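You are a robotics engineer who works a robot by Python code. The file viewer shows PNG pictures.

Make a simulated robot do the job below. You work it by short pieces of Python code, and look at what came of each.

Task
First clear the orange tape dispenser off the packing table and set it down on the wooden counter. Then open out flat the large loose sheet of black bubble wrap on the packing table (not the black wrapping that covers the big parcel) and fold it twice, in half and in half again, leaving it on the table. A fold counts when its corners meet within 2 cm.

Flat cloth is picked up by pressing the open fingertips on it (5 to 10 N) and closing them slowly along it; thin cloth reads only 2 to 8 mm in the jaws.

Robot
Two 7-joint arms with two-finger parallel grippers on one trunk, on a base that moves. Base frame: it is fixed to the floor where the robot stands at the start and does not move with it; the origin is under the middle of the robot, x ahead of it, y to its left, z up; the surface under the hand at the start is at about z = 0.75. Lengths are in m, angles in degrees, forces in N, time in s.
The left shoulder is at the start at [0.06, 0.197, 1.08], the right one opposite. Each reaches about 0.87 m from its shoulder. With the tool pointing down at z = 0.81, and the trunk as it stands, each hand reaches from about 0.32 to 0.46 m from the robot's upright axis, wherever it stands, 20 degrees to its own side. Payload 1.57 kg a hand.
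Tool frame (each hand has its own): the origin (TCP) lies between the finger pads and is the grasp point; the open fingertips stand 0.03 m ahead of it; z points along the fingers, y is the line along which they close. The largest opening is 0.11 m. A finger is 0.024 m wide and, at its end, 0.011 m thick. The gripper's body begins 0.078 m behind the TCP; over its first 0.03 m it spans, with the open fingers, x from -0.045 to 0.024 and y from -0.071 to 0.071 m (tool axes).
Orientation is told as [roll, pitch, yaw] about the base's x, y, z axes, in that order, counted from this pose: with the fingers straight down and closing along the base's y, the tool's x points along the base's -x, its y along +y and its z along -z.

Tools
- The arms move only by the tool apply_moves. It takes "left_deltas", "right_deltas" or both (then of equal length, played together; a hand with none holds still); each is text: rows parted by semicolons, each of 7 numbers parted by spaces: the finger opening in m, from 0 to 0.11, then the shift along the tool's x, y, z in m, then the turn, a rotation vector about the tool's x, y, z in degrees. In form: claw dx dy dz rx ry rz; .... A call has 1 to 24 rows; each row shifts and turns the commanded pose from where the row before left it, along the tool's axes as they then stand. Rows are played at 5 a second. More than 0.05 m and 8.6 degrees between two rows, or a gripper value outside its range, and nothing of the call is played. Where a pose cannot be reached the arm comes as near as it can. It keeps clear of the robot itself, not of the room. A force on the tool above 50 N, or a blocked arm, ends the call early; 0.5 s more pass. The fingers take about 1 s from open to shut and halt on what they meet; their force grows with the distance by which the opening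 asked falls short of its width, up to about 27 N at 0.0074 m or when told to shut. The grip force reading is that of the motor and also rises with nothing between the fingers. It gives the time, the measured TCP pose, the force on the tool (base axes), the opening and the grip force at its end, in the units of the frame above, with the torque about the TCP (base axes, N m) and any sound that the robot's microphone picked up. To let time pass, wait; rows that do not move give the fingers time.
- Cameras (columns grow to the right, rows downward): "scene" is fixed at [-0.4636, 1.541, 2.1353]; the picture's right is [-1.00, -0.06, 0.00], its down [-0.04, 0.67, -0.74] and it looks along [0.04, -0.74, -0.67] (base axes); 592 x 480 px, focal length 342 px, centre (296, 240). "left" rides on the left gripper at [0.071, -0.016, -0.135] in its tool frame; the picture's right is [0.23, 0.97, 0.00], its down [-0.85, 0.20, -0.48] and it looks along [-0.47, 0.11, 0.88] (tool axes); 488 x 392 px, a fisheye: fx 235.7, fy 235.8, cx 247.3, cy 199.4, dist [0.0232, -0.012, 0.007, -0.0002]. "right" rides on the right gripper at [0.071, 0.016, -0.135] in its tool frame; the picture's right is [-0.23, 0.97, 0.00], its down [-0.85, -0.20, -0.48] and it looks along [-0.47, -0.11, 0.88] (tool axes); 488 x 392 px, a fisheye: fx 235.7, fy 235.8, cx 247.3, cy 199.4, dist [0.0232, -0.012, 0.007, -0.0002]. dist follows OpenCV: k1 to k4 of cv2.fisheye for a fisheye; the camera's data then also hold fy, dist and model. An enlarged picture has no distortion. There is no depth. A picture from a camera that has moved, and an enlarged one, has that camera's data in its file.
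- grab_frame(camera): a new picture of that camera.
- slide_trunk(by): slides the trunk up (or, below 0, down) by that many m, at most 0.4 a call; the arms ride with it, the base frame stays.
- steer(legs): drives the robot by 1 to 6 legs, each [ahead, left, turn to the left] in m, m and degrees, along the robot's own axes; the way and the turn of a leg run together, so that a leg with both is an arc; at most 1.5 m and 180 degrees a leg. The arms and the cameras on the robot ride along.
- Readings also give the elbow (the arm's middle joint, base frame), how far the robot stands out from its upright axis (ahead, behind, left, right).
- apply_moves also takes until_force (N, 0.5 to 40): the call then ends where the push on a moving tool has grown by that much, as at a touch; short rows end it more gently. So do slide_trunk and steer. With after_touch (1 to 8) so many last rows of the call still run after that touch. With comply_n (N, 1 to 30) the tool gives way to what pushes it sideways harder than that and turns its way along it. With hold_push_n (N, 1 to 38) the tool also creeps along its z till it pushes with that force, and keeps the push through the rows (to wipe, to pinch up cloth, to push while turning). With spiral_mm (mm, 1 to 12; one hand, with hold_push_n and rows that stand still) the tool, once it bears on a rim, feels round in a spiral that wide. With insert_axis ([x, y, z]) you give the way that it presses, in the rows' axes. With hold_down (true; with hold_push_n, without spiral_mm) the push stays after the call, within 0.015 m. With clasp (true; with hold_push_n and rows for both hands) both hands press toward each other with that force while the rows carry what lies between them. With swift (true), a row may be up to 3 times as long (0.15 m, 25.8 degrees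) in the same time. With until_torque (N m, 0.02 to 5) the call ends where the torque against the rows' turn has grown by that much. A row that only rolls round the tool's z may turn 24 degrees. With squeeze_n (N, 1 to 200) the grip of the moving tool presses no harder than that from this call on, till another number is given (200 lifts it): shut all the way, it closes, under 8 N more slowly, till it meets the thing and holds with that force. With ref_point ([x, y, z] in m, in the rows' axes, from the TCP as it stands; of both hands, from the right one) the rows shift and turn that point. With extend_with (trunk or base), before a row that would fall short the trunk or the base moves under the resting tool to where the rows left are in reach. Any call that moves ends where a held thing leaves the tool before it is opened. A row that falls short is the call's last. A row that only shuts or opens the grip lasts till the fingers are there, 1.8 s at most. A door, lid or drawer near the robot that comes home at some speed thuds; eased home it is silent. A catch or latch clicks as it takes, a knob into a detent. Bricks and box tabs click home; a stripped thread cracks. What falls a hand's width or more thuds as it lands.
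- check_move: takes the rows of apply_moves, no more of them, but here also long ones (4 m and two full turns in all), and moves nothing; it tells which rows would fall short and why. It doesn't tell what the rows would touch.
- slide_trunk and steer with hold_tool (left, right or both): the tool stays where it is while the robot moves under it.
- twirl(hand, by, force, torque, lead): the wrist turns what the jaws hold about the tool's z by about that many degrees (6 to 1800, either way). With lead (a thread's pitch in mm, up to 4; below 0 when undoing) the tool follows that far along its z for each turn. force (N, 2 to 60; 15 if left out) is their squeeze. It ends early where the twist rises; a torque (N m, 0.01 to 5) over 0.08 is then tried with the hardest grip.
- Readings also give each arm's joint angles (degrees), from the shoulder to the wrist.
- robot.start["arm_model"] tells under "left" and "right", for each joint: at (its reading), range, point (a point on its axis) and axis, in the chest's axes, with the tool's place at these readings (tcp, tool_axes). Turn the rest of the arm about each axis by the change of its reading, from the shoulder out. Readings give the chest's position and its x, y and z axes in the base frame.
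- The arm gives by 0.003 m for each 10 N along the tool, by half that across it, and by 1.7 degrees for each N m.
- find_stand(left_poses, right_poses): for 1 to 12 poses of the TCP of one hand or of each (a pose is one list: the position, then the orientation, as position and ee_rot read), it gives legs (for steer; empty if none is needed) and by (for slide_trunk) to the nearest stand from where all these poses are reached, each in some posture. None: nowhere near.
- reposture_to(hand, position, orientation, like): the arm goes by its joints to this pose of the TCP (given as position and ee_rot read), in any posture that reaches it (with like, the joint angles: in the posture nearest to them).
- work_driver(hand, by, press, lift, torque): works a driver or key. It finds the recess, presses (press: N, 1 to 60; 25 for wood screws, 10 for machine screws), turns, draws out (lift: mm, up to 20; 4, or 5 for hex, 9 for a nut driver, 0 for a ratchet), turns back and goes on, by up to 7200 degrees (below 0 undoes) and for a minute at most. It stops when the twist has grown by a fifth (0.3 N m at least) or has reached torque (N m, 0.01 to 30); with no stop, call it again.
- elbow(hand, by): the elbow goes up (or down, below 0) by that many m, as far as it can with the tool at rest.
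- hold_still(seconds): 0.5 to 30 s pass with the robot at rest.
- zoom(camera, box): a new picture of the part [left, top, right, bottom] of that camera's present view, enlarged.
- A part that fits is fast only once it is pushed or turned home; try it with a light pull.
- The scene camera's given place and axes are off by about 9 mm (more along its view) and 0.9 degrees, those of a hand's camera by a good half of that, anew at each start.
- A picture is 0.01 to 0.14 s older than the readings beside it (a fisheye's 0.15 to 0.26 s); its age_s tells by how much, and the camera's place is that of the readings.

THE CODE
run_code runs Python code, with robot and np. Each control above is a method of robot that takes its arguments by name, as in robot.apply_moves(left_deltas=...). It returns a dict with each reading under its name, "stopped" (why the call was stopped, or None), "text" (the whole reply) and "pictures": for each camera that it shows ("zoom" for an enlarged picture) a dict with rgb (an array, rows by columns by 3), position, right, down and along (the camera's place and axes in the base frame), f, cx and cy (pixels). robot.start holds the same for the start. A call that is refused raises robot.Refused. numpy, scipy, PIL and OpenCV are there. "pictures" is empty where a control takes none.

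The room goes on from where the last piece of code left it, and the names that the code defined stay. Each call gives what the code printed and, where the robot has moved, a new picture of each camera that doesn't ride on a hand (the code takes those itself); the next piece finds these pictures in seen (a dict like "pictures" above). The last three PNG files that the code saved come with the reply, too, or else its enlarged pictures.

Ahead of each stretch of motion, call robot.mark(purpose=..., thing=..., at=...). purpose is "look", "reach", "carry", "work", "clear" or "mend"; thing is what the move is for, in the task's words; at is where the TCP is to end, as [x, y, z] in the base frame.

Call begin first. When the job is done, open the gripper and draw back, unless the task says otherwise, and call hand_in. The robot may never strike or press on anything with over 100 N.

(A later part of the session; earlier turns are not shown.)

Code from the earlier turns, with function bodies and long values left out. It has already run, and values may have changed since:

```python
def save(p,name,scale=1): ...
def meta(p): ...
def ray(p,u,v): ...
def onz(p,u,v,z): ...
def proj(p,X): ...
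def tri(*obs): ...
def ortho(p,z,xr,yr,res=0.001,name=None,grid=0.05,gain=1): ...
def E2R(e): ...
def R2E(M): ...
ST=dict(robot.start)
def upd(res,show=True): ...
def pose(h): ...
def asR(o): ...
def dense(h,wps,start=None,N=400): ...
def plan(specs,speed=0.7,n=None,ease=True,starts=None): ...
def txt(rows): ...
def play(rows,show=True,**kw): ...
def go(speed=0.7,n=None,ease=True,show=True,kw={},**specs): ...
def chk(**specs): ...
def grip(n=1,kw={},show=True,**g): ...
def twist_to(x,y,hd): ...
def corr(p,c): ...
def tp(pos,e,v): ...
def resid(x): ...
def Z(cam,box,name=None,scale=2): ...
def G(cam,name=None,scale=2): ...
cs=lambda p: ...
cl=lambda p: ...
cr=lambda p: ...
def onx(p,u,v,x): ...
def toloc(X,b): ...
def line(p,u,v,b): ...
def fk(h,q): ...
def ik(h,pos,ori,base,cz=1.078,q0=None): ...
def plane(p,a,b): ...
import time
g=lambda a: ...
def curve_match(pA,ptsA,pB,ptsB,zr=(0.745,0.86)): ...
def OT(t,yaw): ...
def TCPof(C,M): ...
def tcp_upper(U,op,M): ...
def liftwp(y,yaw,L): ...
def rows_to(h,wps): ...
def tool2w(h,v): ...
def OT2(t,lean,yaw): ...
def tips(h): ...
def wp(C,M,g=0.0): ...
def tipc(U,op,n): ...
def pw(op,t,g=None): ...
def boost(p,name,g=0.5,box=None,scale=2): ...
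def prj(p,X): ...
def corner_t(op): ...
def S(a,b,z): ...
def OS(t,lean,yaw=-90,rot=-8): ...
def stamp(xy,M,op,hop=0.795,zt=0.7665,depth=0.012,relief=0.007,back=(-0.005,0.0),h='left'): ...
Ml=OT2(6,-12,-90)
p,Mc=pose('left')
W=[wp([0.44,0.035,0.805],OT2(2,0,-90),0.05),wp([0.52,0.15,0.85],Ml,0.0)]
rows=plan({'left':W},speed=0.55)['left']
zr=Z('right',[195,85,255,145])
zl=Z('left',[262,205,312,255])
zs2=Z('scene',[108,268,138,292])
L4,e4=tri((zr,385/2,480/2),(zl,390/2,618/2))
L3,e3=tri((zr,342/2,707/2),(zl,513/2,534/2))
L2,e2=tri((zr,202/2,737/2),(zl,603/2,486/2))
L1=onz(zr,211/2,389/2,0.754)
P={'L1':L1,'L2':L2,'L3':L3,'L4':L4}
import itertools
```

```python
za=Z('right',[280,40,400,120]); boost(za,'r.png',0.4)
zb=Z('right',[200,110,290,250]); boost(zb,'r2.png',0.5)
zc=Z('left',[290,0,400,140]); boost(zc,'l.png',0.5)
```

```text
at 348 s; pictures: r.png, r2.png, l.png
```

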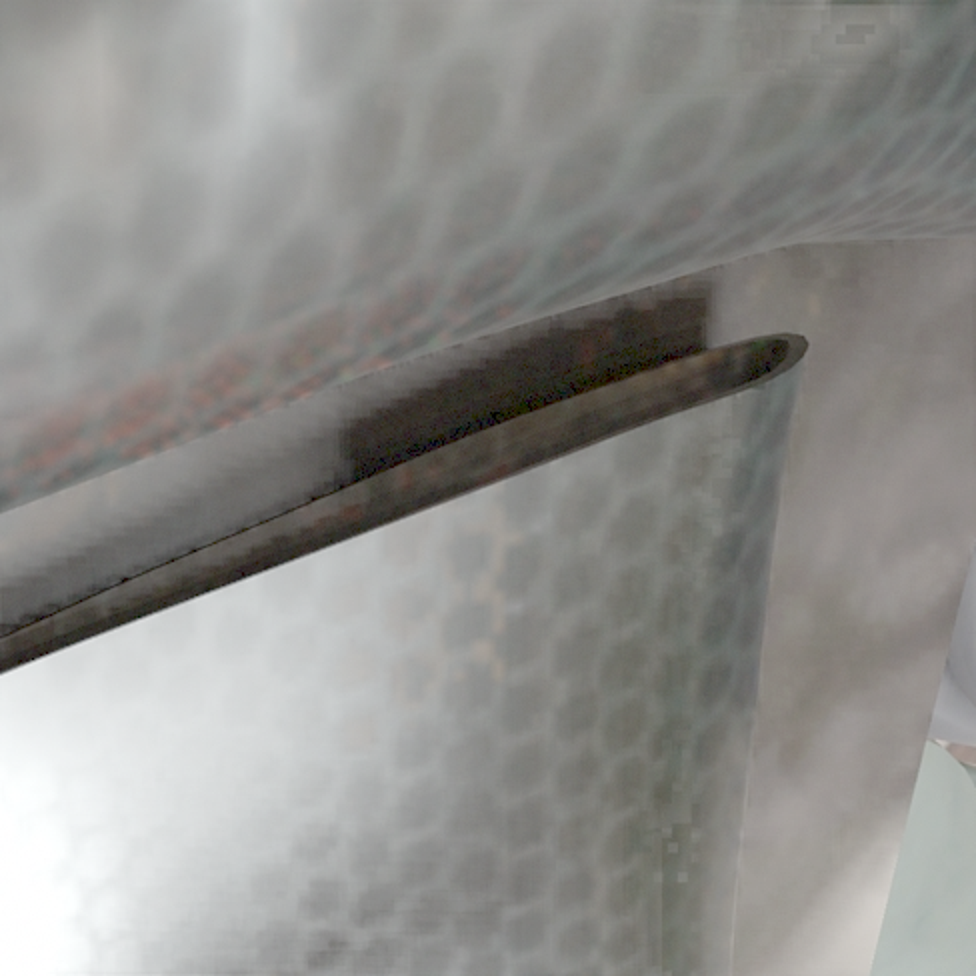

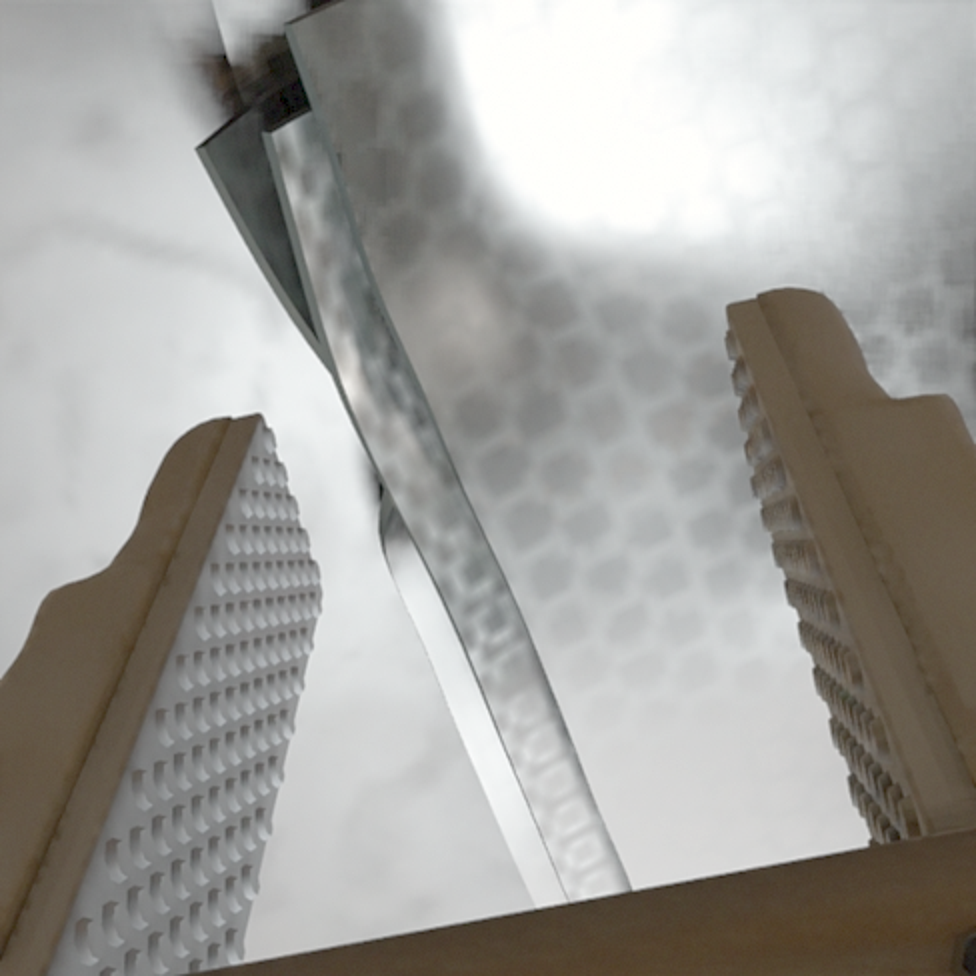

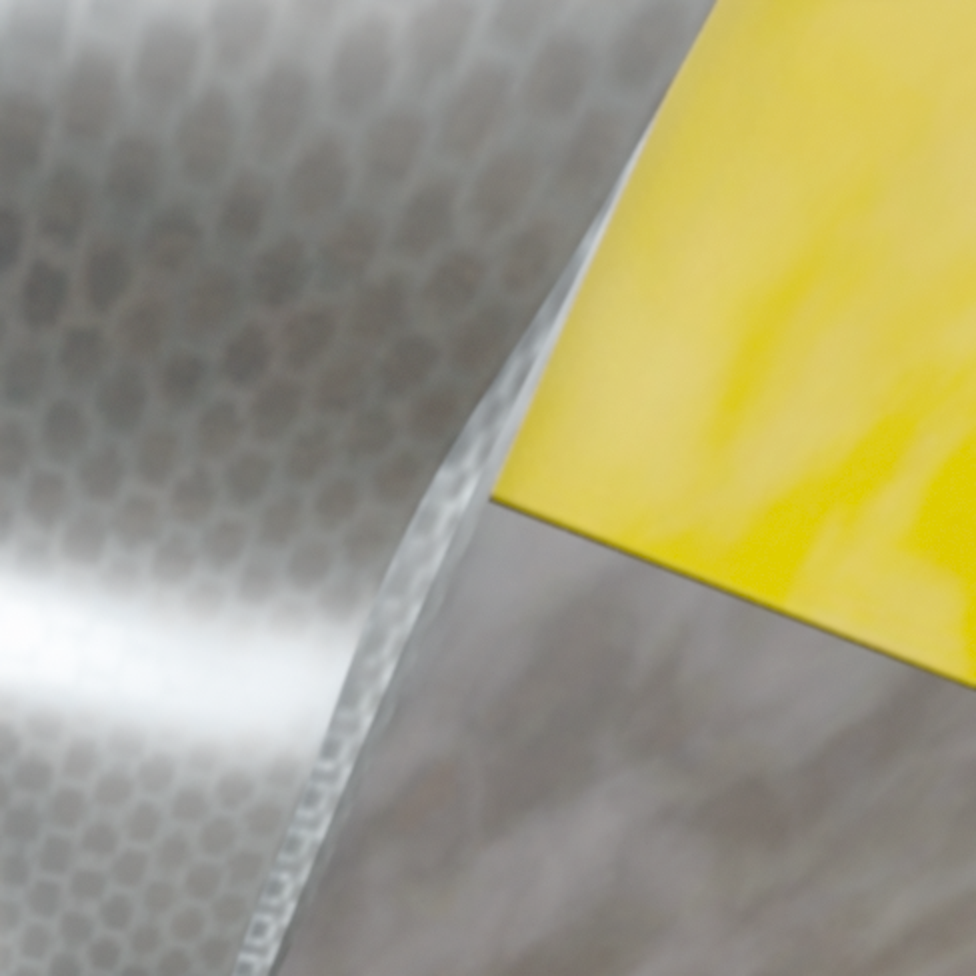

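```python
Mh=OS(0,0,rot=2)
robot.mark(purpose="work",thing="crease the first fold of the bubble wrap sheet",at=list(TCPof([0.570,0.377,0.761],Mh).round(3)))
W=[wp([0.555,0.32,0.835],OS(2,-4,rot=1),0.045),wp([0.568,0.374,0.803],Mh,0.045),wp([0.570,0.377,0.7665],Mh,0.045)]
rows=plan({'left':W},speed=0.55)['left']
rows=np.vstack([rows,[[0.045,0,0,0.0046,0,0,0]]*3])
t=robot.check_move(left_deltas=txt(rows))['text']; print(t,len(rows))
if 'every row' in t:
    res=play({'left':rows})
    if not res['stopped']: upd(robot.hold_still(seconds=3),False)
print(tips('left'),ST['left_contact_force'],ST['left_moment'])
pl=G('left','l.png'); zr=Z('right',[195,85,255,145]); boost(zr,'r.png',0.5); ps=Z('scene',[90,205,200,315],'s.png')
```

```text
every row is in reach 15
t 351.1 stopped: None
  left [0.5692, 0.3751, 0.7903] [-0.1, 0.0, -88.3] F [-2.6, 1.2, 23.0] op 0.0448 gf 0.2 q [38.9, 46.9, 17.9, 101.7, -22.9, 35.2, -95.7]
  right [0.6099, 0.0454, 0.8791] [10.2, -6.0, 87.8] F [-0.4, -1.1, -0.5] op 0.0503 gf 0.1 q [5.2, 62.6, 56.3, 74.6, -39.5, 70.7, -38.9]
  base [0.1089, -0.0063, 0.1] chest [0.1073, -0.0102, 1.0817]
   ["left joints allow a turn about the tool's z of: [100.0, -330.0]", 'stops so far: 1']
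[0.56929533 0.37509689 0.76030018] [-3.4, 0.7, 22.9] [-0.07, 0.29, -0.03]
at 354 s; pictures: scene, l.png, r.png, s.png
```

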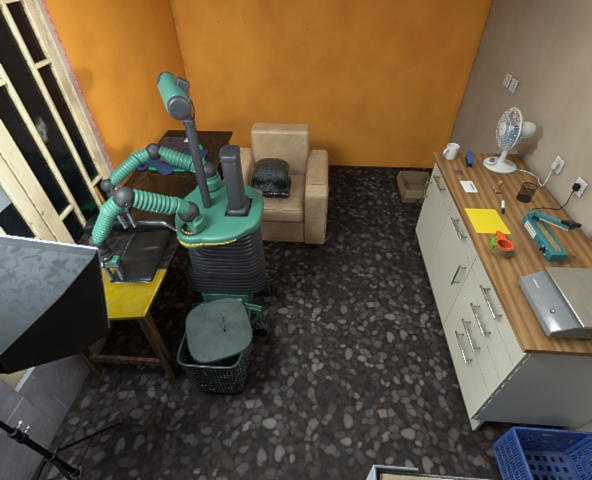

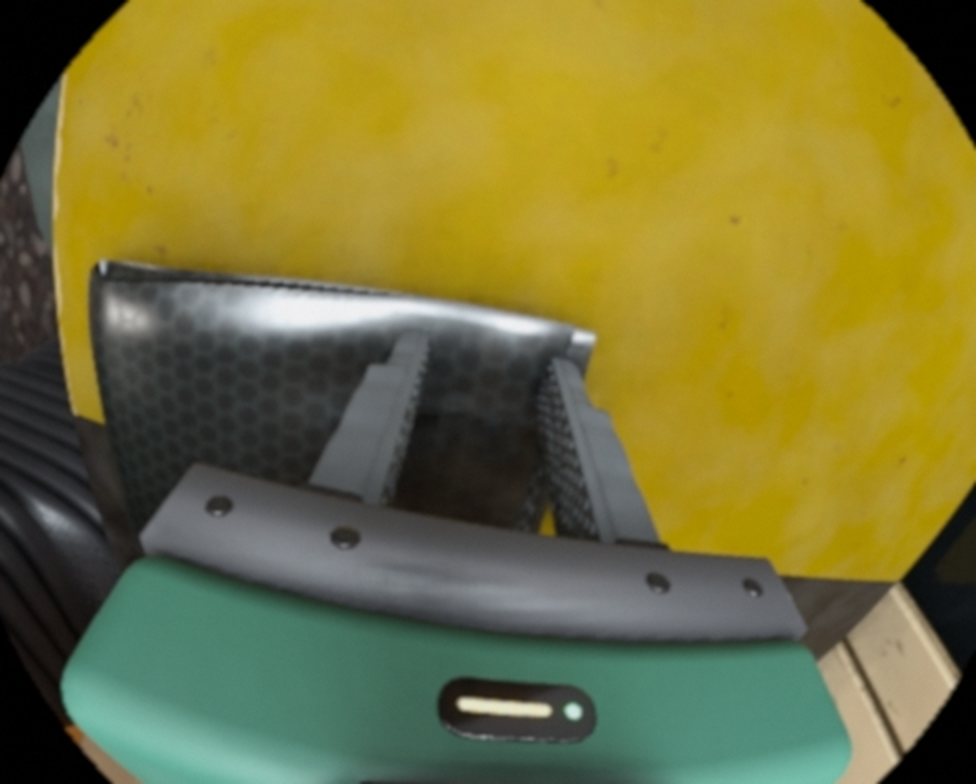

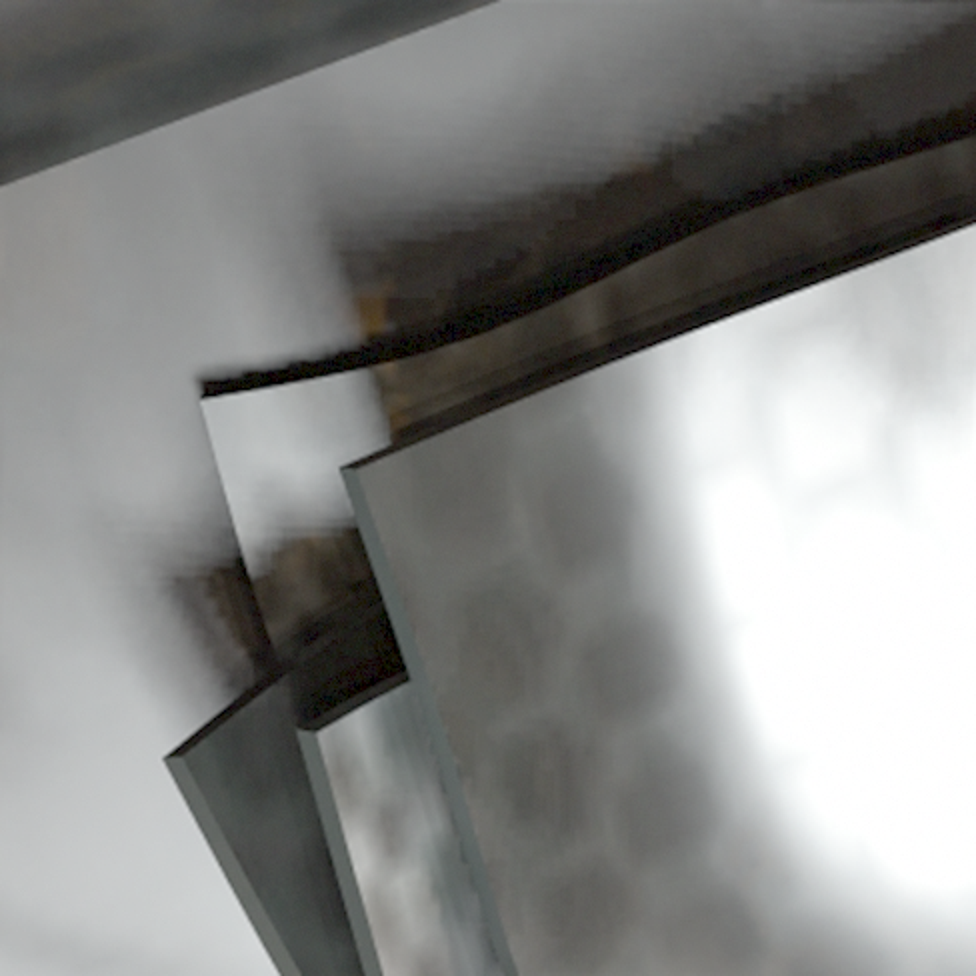

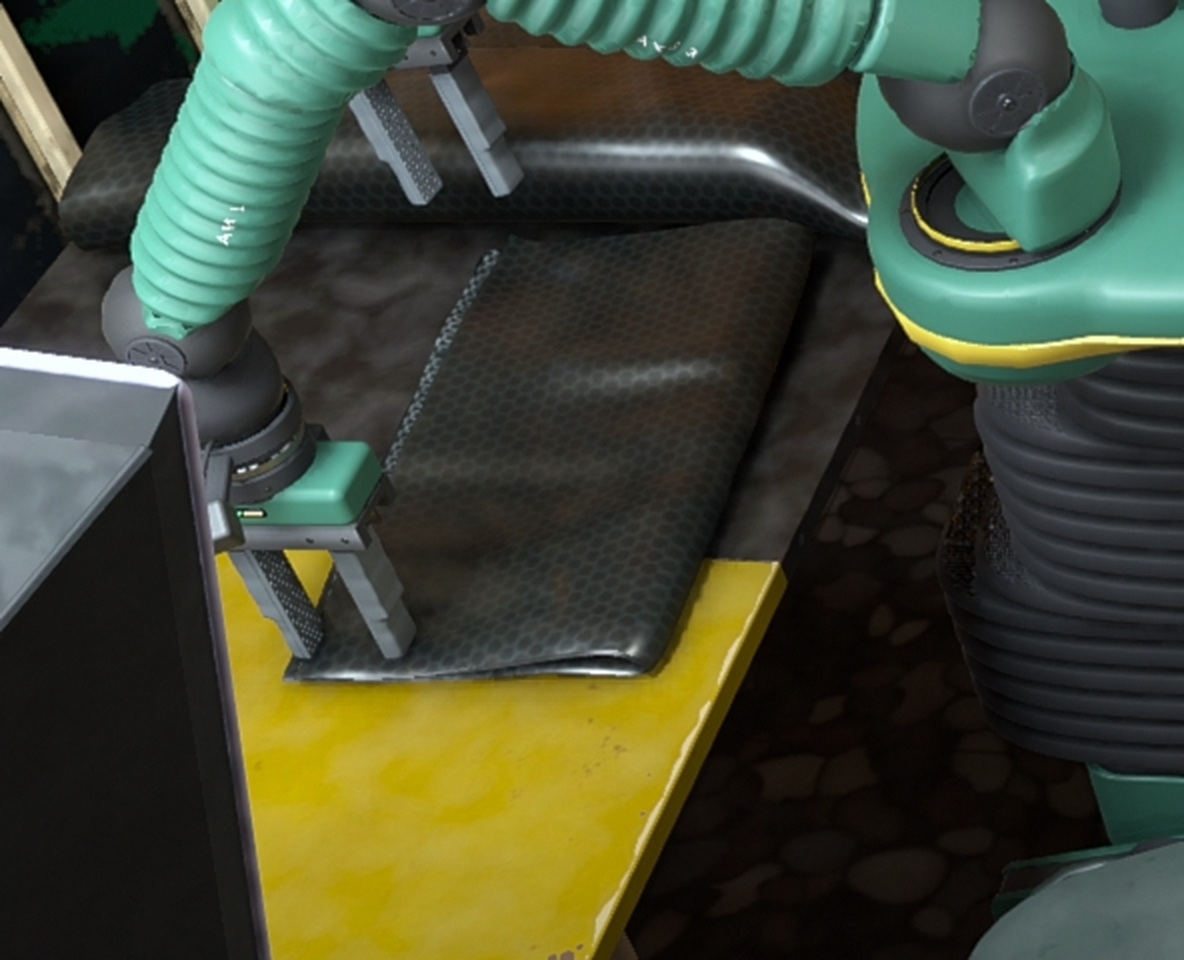

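```python
Mv=OT2(-6,0,178)
robot.mark(purpose="reach",thing="pleat in the rim of the bubble wrap sheet",at=list(TCPof([0.655,0.065,0.80],Mv).round(3)))
p,Mc=pose('left')
specs={'left':[wp([0.569,0.372,0.815],OS(0,0,rot=2),0.045),wp([0.55,0.34,0.87],OS(4,-4,rot=2),0.045)],
       'right':[wp([0.635,0.06,0.84],OT2(-8,3,133),0.08),wp([0.655,0.065,0.80],Mv,0.11)]}
rows=plan(specs,speed=0.75); rows['left'][0,1:4]+=asR(Mc).T@np.array([0,0,0.007])
t=robot.check_move(left_deltas=txt(rows['left']),right_deltas=txt(rows['right']))['text']; print(t,len(rows['left']))
if 'every row' in t: res=play(rows)
time.sleep(0.8)
pr=G('right','r0.png'); zr=Z('right',[170,130,330,250]); boost(zr,'r.png',0.45); zs2=Z('scene',[108,268,138,292]); boost(zs2,'s.png',0.6)
```

```text
every row is in reach 16
t 358.5 stopped: None
  left [0.5478, 0.3439, 0.8983] [3.9, -4.3, -87.5] F [-0.2, 0.2, -0.9] op 0.0447 gf 0.0 q [48.7, 28.1, 28.1, 112.5, -11.6, 40.7, -102.4]
  right [0.6572, 0.0659, 0.8295] [0.5, -5.9, 178.3] F [-0.4, 0.4, 0.3] op 0.1099 gf 0.0 q [-3.2, 77.3, 63.0, 56.2, -59.2, 79.4, -126.2]
  base [0.1089, -0.0063, 0.1] chest [0.1096, -0.0078, 1.0814]
   ["left joints allow a turn about the tool's z of: [110.0, -330.0]", "right joints allow a turn about the tool's z of: [320.0, -50.0]", 'stops so far: 1']
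at 358 s; pictures: scene, r0.png, r.png, s.png
```

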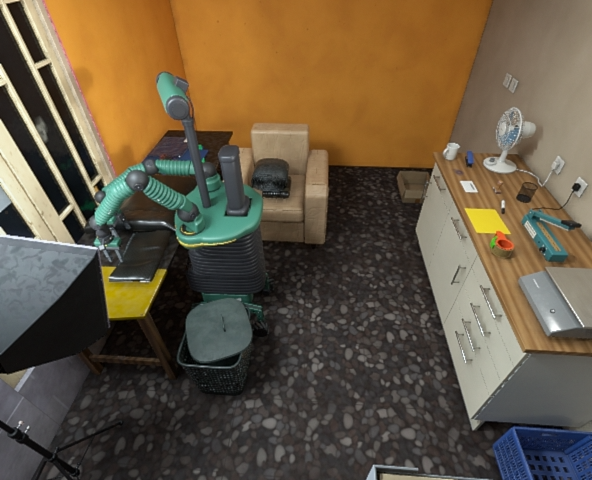

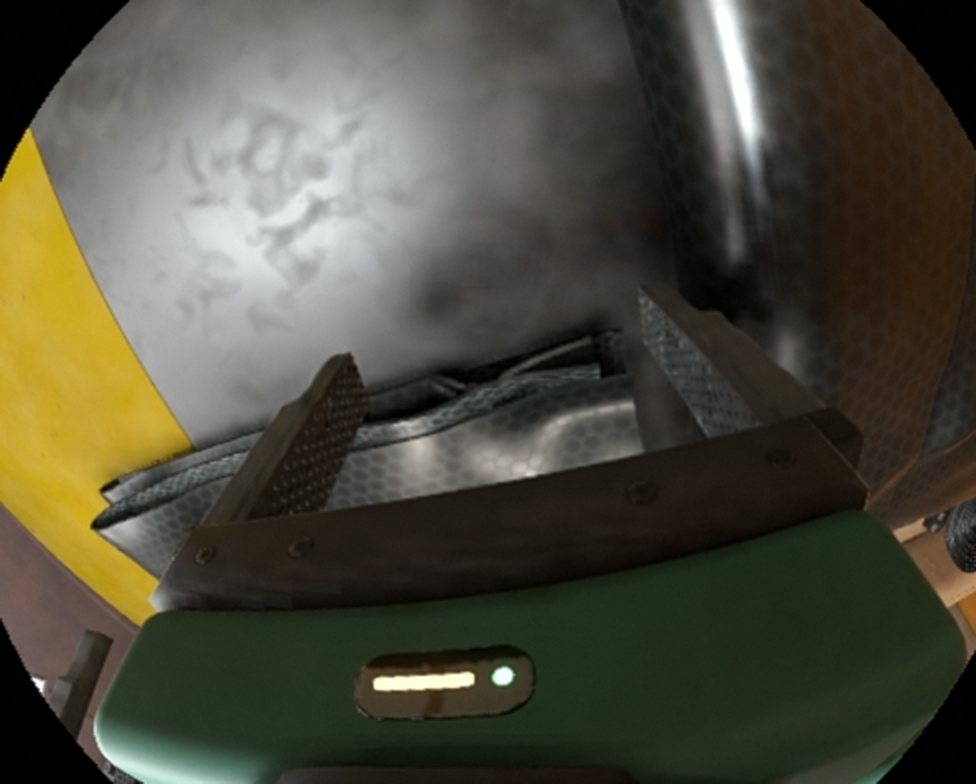

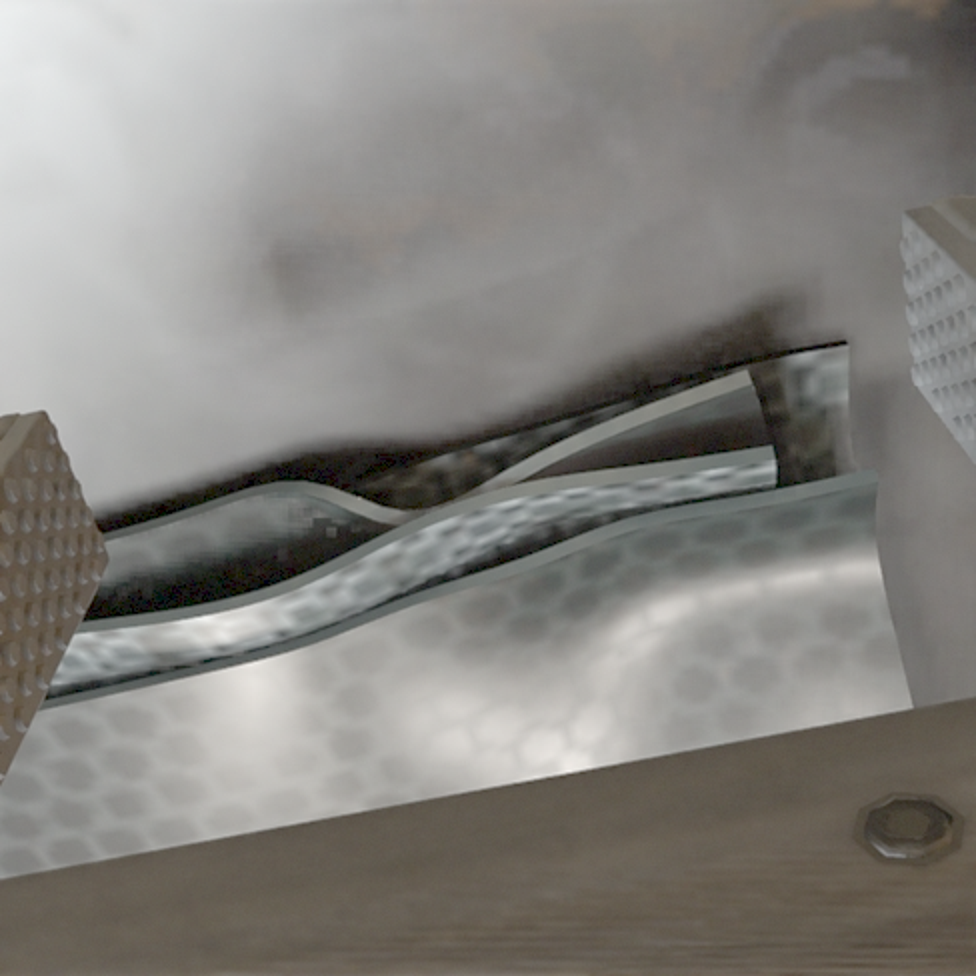

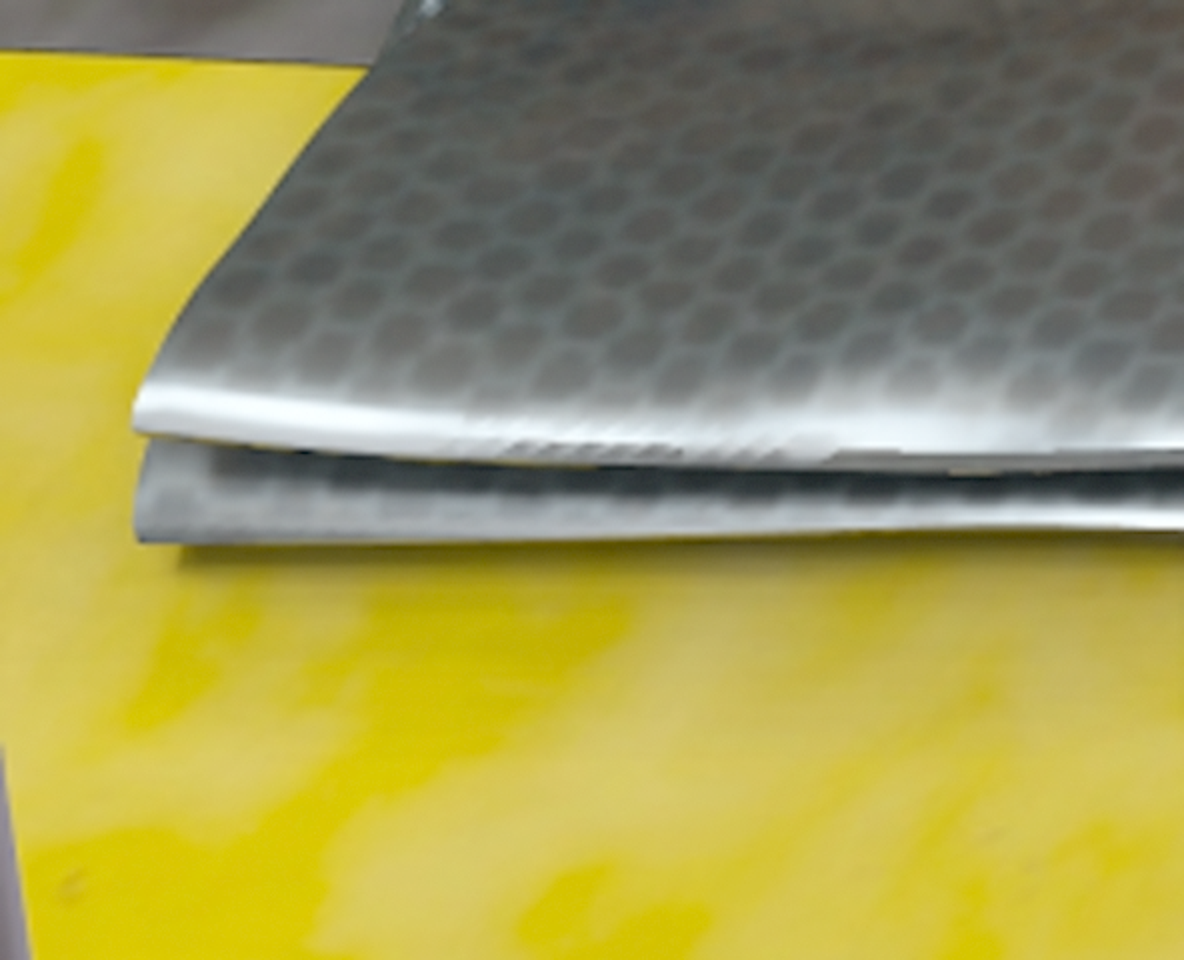

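```python
print('L1 tip',onz(zr,848/2,346/2,0.753).round(4),'L1 edge',onz(zr,400/2,467/2,0.753).round(4))
for z in (0.76,0.768,0.775): print(z,'kink',onz(zr,400/2,520/2,z).round(4),'bulge',onz(zr,285/2,490/2,z).round(4),'L2 tip',onz(zr,751/2,380/2,z).round(4),'L3',onz(zr,775/2,455/2,z).round(4),'L4',onz(zr,877/2,480/2,z).round(4))
zl=Z('left',[200,150,330,260]); boost(zl,'l.png',0.5)
zs=Z('scene',[120,215,160,250]); boost(zs,'s.png',0.5)
print('flap end/bottom end'); 
ze=Z('right',[35,225,85,275]); boost(ze,'r.png',0.55)
```

```text
L1 tip [0.6197 0.0067 0.753 ] L1 edge [0.6176 0.0862 0.753 ]
0.76 kink [0.6112 0.088  0.76  ] bulge [0.6227 0.1053 0.76  ] L2 tip [0.6218 0.0243 0.76  ] L3 [0.6063 0.0224 0.76  ] L4 [0.5964 0.0059 0.76  ]
0.768 kink [0.6163 0.0863 0.768 ] bulge [0.6272 0.1029 0.768 ] L2 tip [0.6264 0.0252 0.768 ] L3 [0.6116 0.0234 0.768 ] L4 [0.602  0.0075 0.768 ]
0.775 kink [0.6207 0.0849 0.775 ] bulge [0.6312 0.1009 0.775 ] L2 tip [0.6304 0.026  0.775 ] L3 [0.6161 0.0242 0.775 ] L4 [0.6069 0.009  0.775 ]
flap end/bottom end
at 358 s; pictures: l.png, s.png, r.png
```

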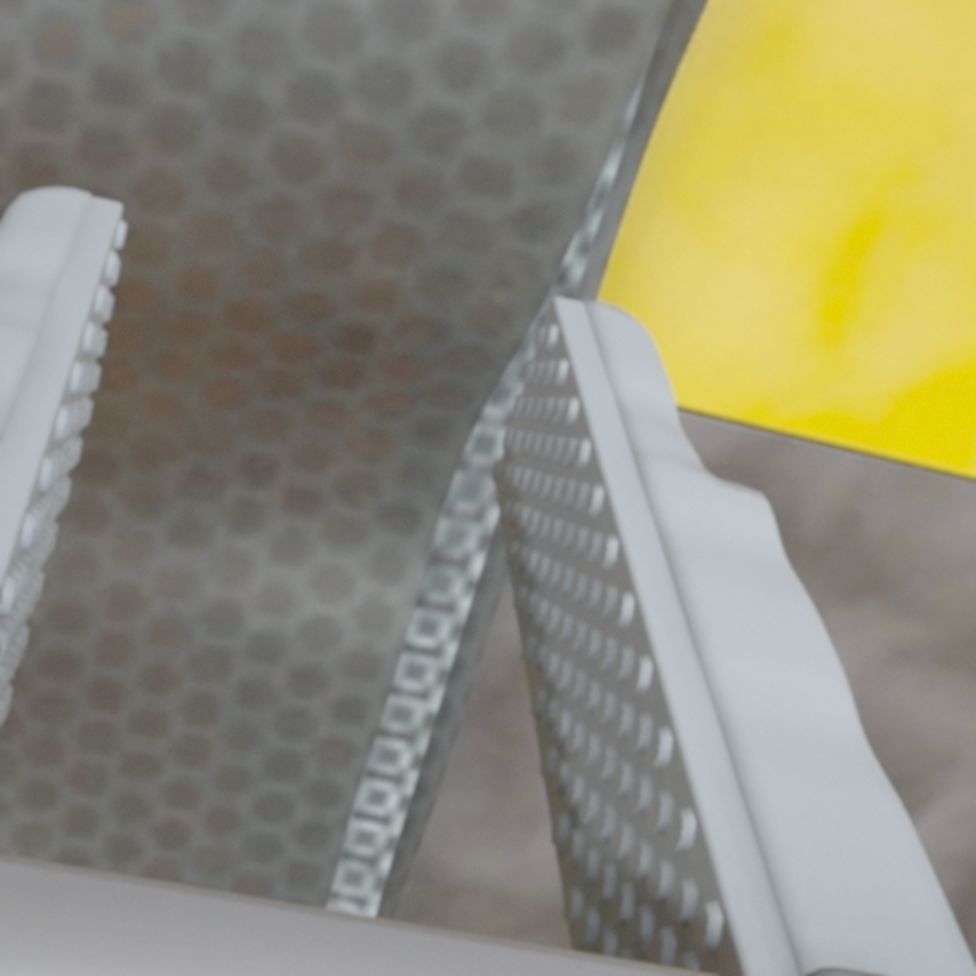

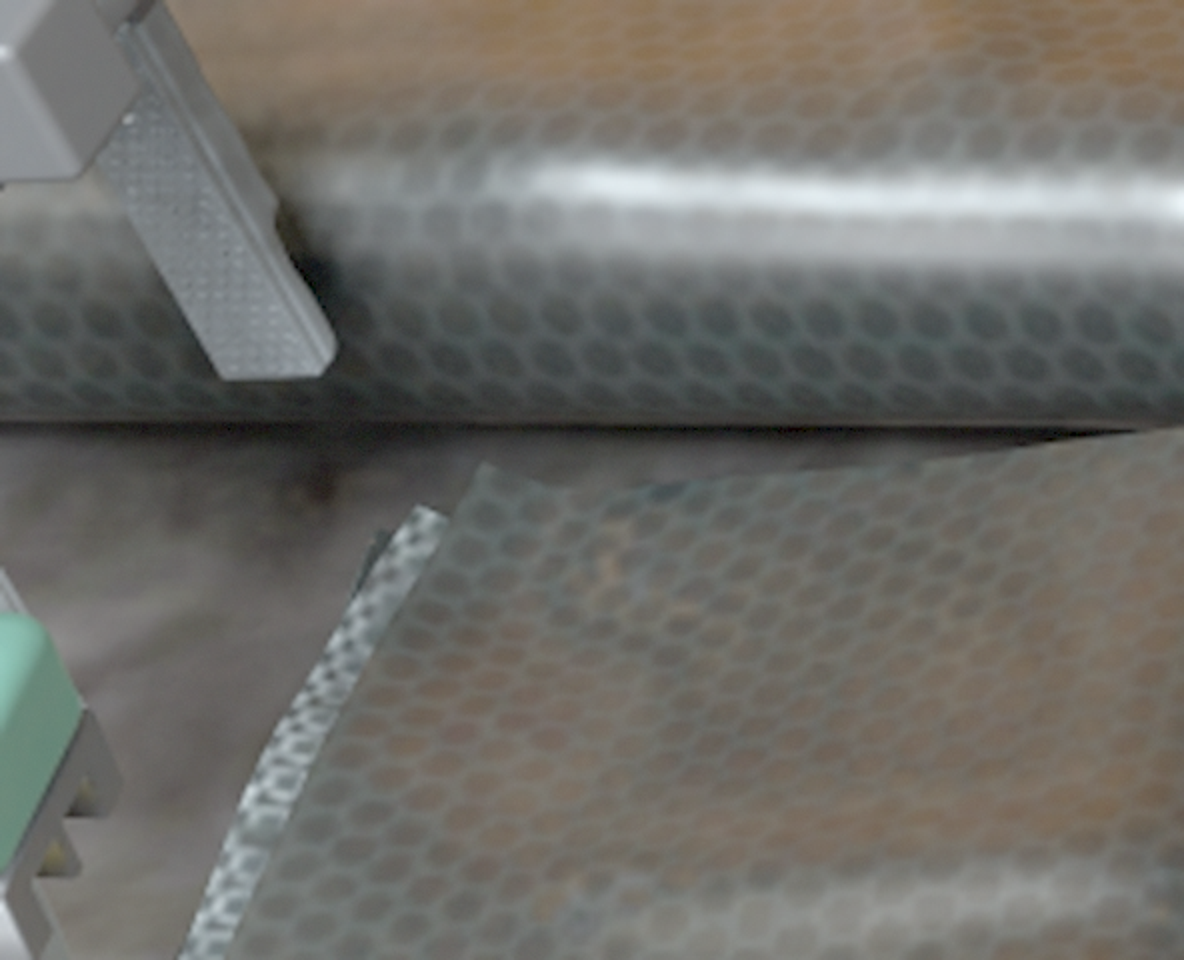

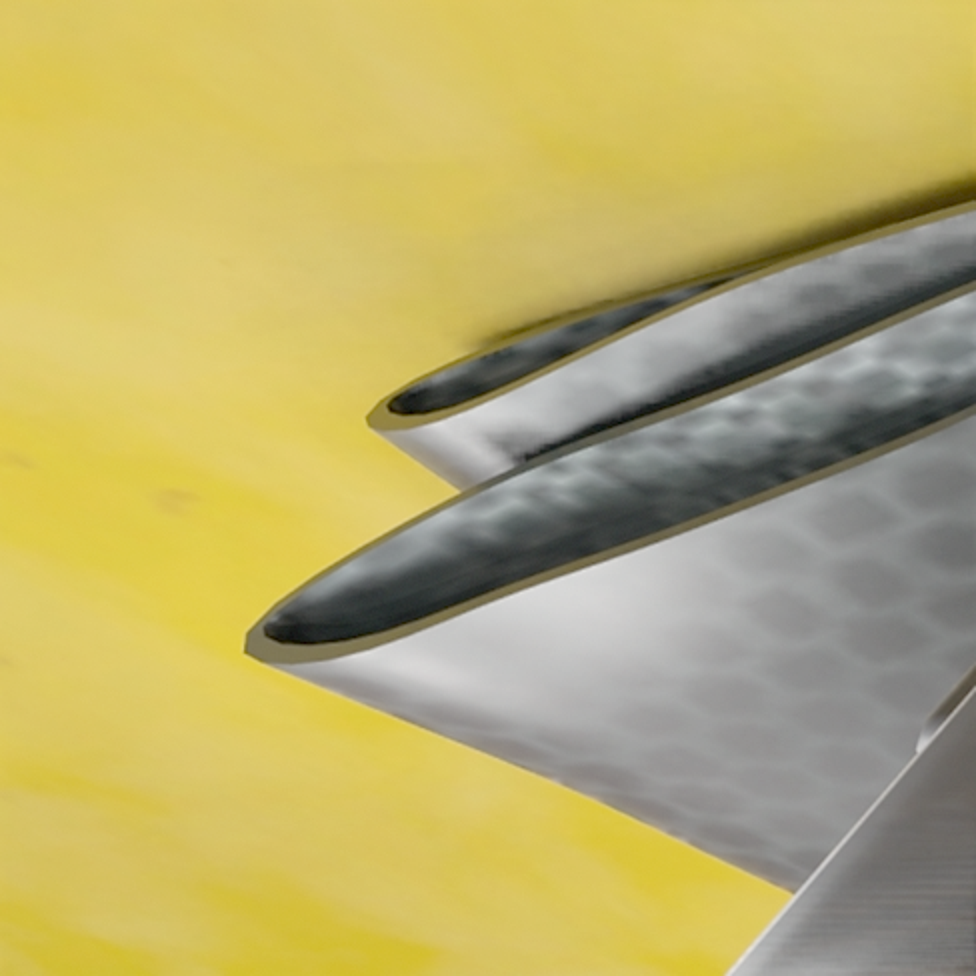

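```python
def report(P):
    print({k:np.round(v,4).tolist() for k,v in P.items()})
    for a,b in itertools.combinations(P,2): d=np.array(P[a])-np.array(P[b]); print(a,b,np.round(100*d,1),'plane %.2f  3D %.2f'%(100*np.hypot(*d[:2]),100*np.linalg.norm(d)))
r4=tri((zr,877/2,484/2),(zs,484/2,463/2)); r3=tri((zr,776/2,460/2),(zs,418/2,506/2)); r2=tri((zr,753/2,385/2),(zs,383/2,530/2))
print(r2,r3,r4)
report({'L1':onz(zr,848/2,346/2,0.753),'L2':r2[0],'L3':r3[0],'L4':r4[0]})
e1=tri((ze,368/2,422/2),(zs2,135/2,538/2)); e2=tri((ze,246/2,648/2),(zs2,133/2,430/2)); print(e1,e2)
report({'bottom end':e1[0],'flap end':e2[0]})
```

```text
(array([0.6299, 0.0272, 0.773 ]), [0.0021, 0.0021]) (array([0.62  , 0.0265, 0.7799]), [0.0021, 0.0021]) (array([0.6113, 0.0117, 0.78  ]), [0.002, 0.002])
{'L1': [0.6197, 0.0067, 0.753], 'L2': [0.6299, 0.0272, 0.773], 'L3': [0.62, 0.0265, 0.7799], 'L4': [0.6113, 0.0117, 0.78]}
L1 L2 [-1.  -2.1 -2. ] plane 2.29  3D 3.04
L1 L3 [-0.  -2.  -2.7] plane 1.98  3D 3.34
L1 L4 [ 0.8 -0.5 -2.7] plane 0.98  3D 2.87
L2 L3 [ 1.   0.1 -0.7] plane 0.99  3D 1.21
L2 L4 [ 1.9  1.5 -0.7] plane 2.42  3D 2.52
L3 L4 [ 0.9  1.5 -0. ] plane 1.72  3D 1.72
(array([0.6056, 0.4001, 0.763 ]), [0.0022, 0.0022]) (array([0.5948, 0.4005, 0.7909]), [0.0023, 0.0023])
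{'bottom end': [0.6056, 0.4001, 0.763], 'flap end': [0.5948, 0.4005, 0.7909]}
bottom end flap end [ 1.1 -0.  -2.8] plane 1.08  3D 2.99
at 358 s; pictures: none, as the robot has not moved
```

```python
Mk=OT2(-9,0,178)
robot.mark(purpose="work",thing="press out the kink in the rim of the bubble wrap sheet",at=list(TCPof([0.613,0.088,0.761],Mk).round(3)))
W=[wp([0.622,0.082,0.812],OT2(-8,0,178),0.03),wp([0.605,0.088,0.790],Mk,0.0),wp([0.606,0.088,0.776],Mk,0.0),wp([0.613,0.088,0.766],Mk,0.0)]
rows=plan({'right':W},n=9,ease=False)['right']
dz=Mk.T@np.array([0,0,-0.0043]); rows=np.vstack([rows,[[0.0,*dz,0,0,0]]*3])
t=robot.check_move(right_deltas=txt(rows))['text']; print(t,len(rows))
if 'every row' in t:
    res=play({'right':rows})
    if not res['stopped']: upd(robot.hold_still(seconds=1.5),False)
print(tips('right'),ST['right_contact_force'])
zr=Z('right',[170,120,370,260]); boost(zr,'r.png',0.45); zs=Z('scene',[120,215,160,250]); boost(zs,'s.png',0.5)
```

```text
every row is in reach 12
t 361.1 stopped: None
  left [0.5466, 0.3424, 0.898] [3.9, -4.2, -87.5] F [0.2, 0.0, -2.0] op 0.0447 gf 0.1 q [48.7, 28.1, 28.2, 112.4, -11.6, 40.8, -102.3]
  right [0.6176, 0.0875, 0.7895] [0.2, -9.1, 177.9] F [0.7, -0.4, 12.6] op 0.0 gf 21.9 q [-4.3, 80.5, 62.3, 60.8, -59.1, 76.0, -121.1]
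  base [0.109, -0.0063, 0.1] chest [0.1086, -0.0078, 1.0821]
   ["right joints allow a turn about the tool's z of: [310.0, -50.0]", 'stops so far: 1']
[0.61295464 0.08766921 0.75987777] [0.5, -1.1, 12.1]
at 363 s; pictures: scene, r.png, s.png
```

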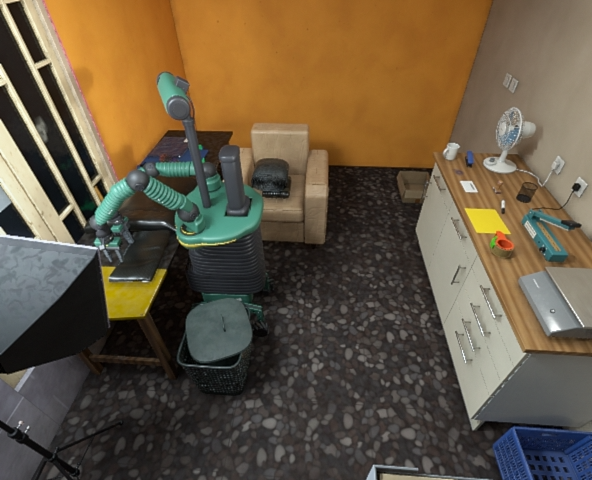

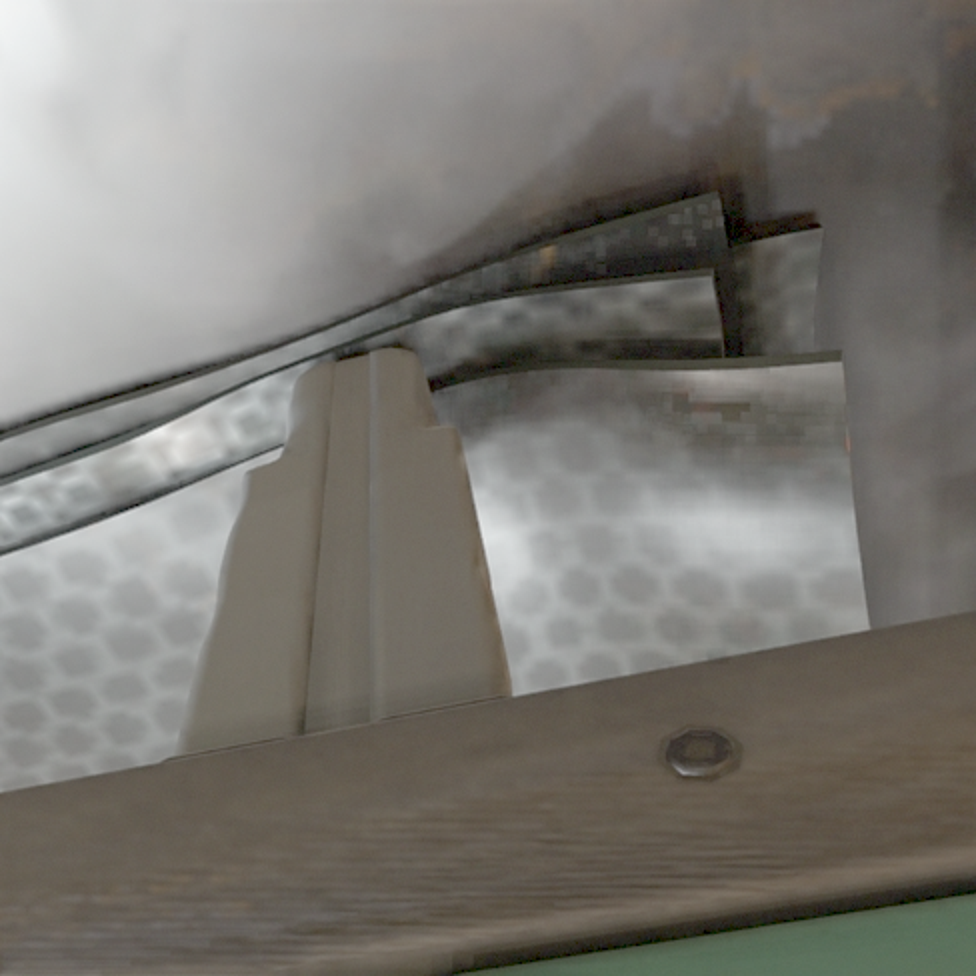

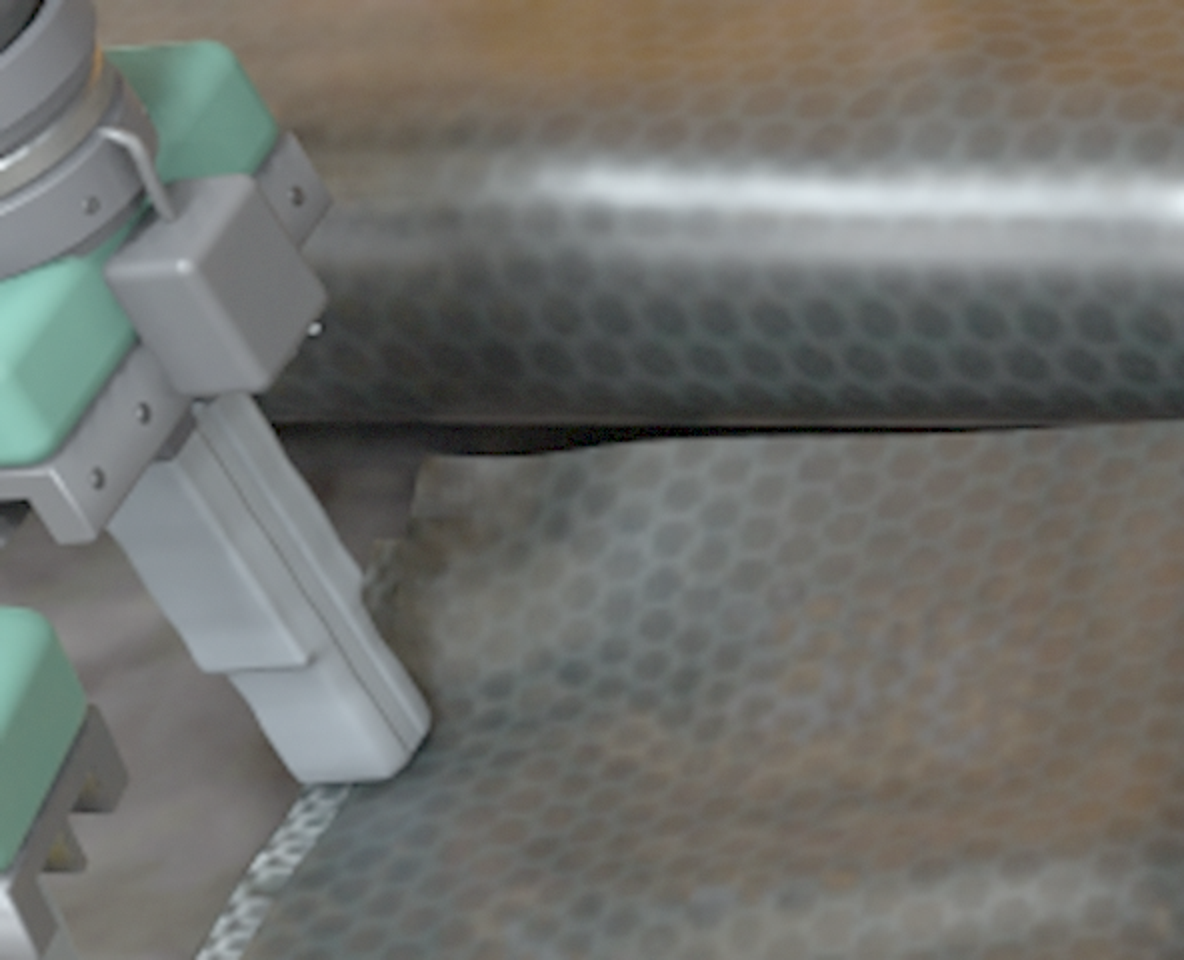

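```python
print('L1',onz(zr,822/2,229/2,0.753).round(4))
for z in (0.757,0.763,0.77): print(z,'L2',onz(zr,719/2,197/2,z).round(4))
print('L3',tri((zr,714/2,275/2),(zs,375/2,538/2)),'L4',tri((zr,842/2,360/2),(zs,422/2,457/2)))
Mv=OT2(-6,0,178)
robot.mark(purpose="clear",thing="rim of the bubble wrap sheet",at=list(TCPof([0.64,0.075,0.805],Mv).round(3)))
p,Mc=pose('right')
rows=plan({'right':[wp([0.616,0.087,0.79],Mk,0.02),wp([0.642,0.075,0.805],Mv,0.09)]},n=6)['right']; rows[0,1:4]+=asR(Mc).T@np.array([0,0,0.0065])
res=play({'right':rows})
time.sleep(1.0)
zr=Z('right',[190,110,350,230]); boost(zr,'r.png',0.45); zs=Z('scene',[120,215,160,250]); boost(zs,'s.png',0.5)
```

```text
L1 [0.6204 0.0062 0.753 ]
0.757 L2 [0.6322 0.0231 0.757 ]
0.763 L2 [0.6349 0.0247 0.763 ]
0.77 L2 [0.6381 0.0267 0.77  ]
L3 (array([0.63 , 0.031, 0.774]), [0.0021, 0.0021]) L4 (array([0.62  , 0.0187, 0.7879]), [0.0022, 0.0022])
t 364.1 stopped: None
  left [0.548, 0.3419, 0.8982] [3.8, -4.2, -87.5] F [0.3, -0.4, -0.6] op 0.0447 gf 0.1 q [48.7, 28.0, 28.2, 112.5, -11.5, 40.8, -102.3]
  right [0.6456, 0.075, 0.8359] [0.2, -6.2, 177.8] F [-0.3, -0.8, 0.5] op 0.0898 gf 0.0 q [-3.1, 75.8, 62.7, 59.2, -57.8, 78.5, -123.8]
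  base [0.1089, -0.0063, 0.1] chest [0.1103, -0.0079, 1.0816]
   ["right joints allow a turn about the tool's z of: [320.0, -50.0]", 'stops so far: 1']
at 364 s; pictures: scene, r.png, s.png
```

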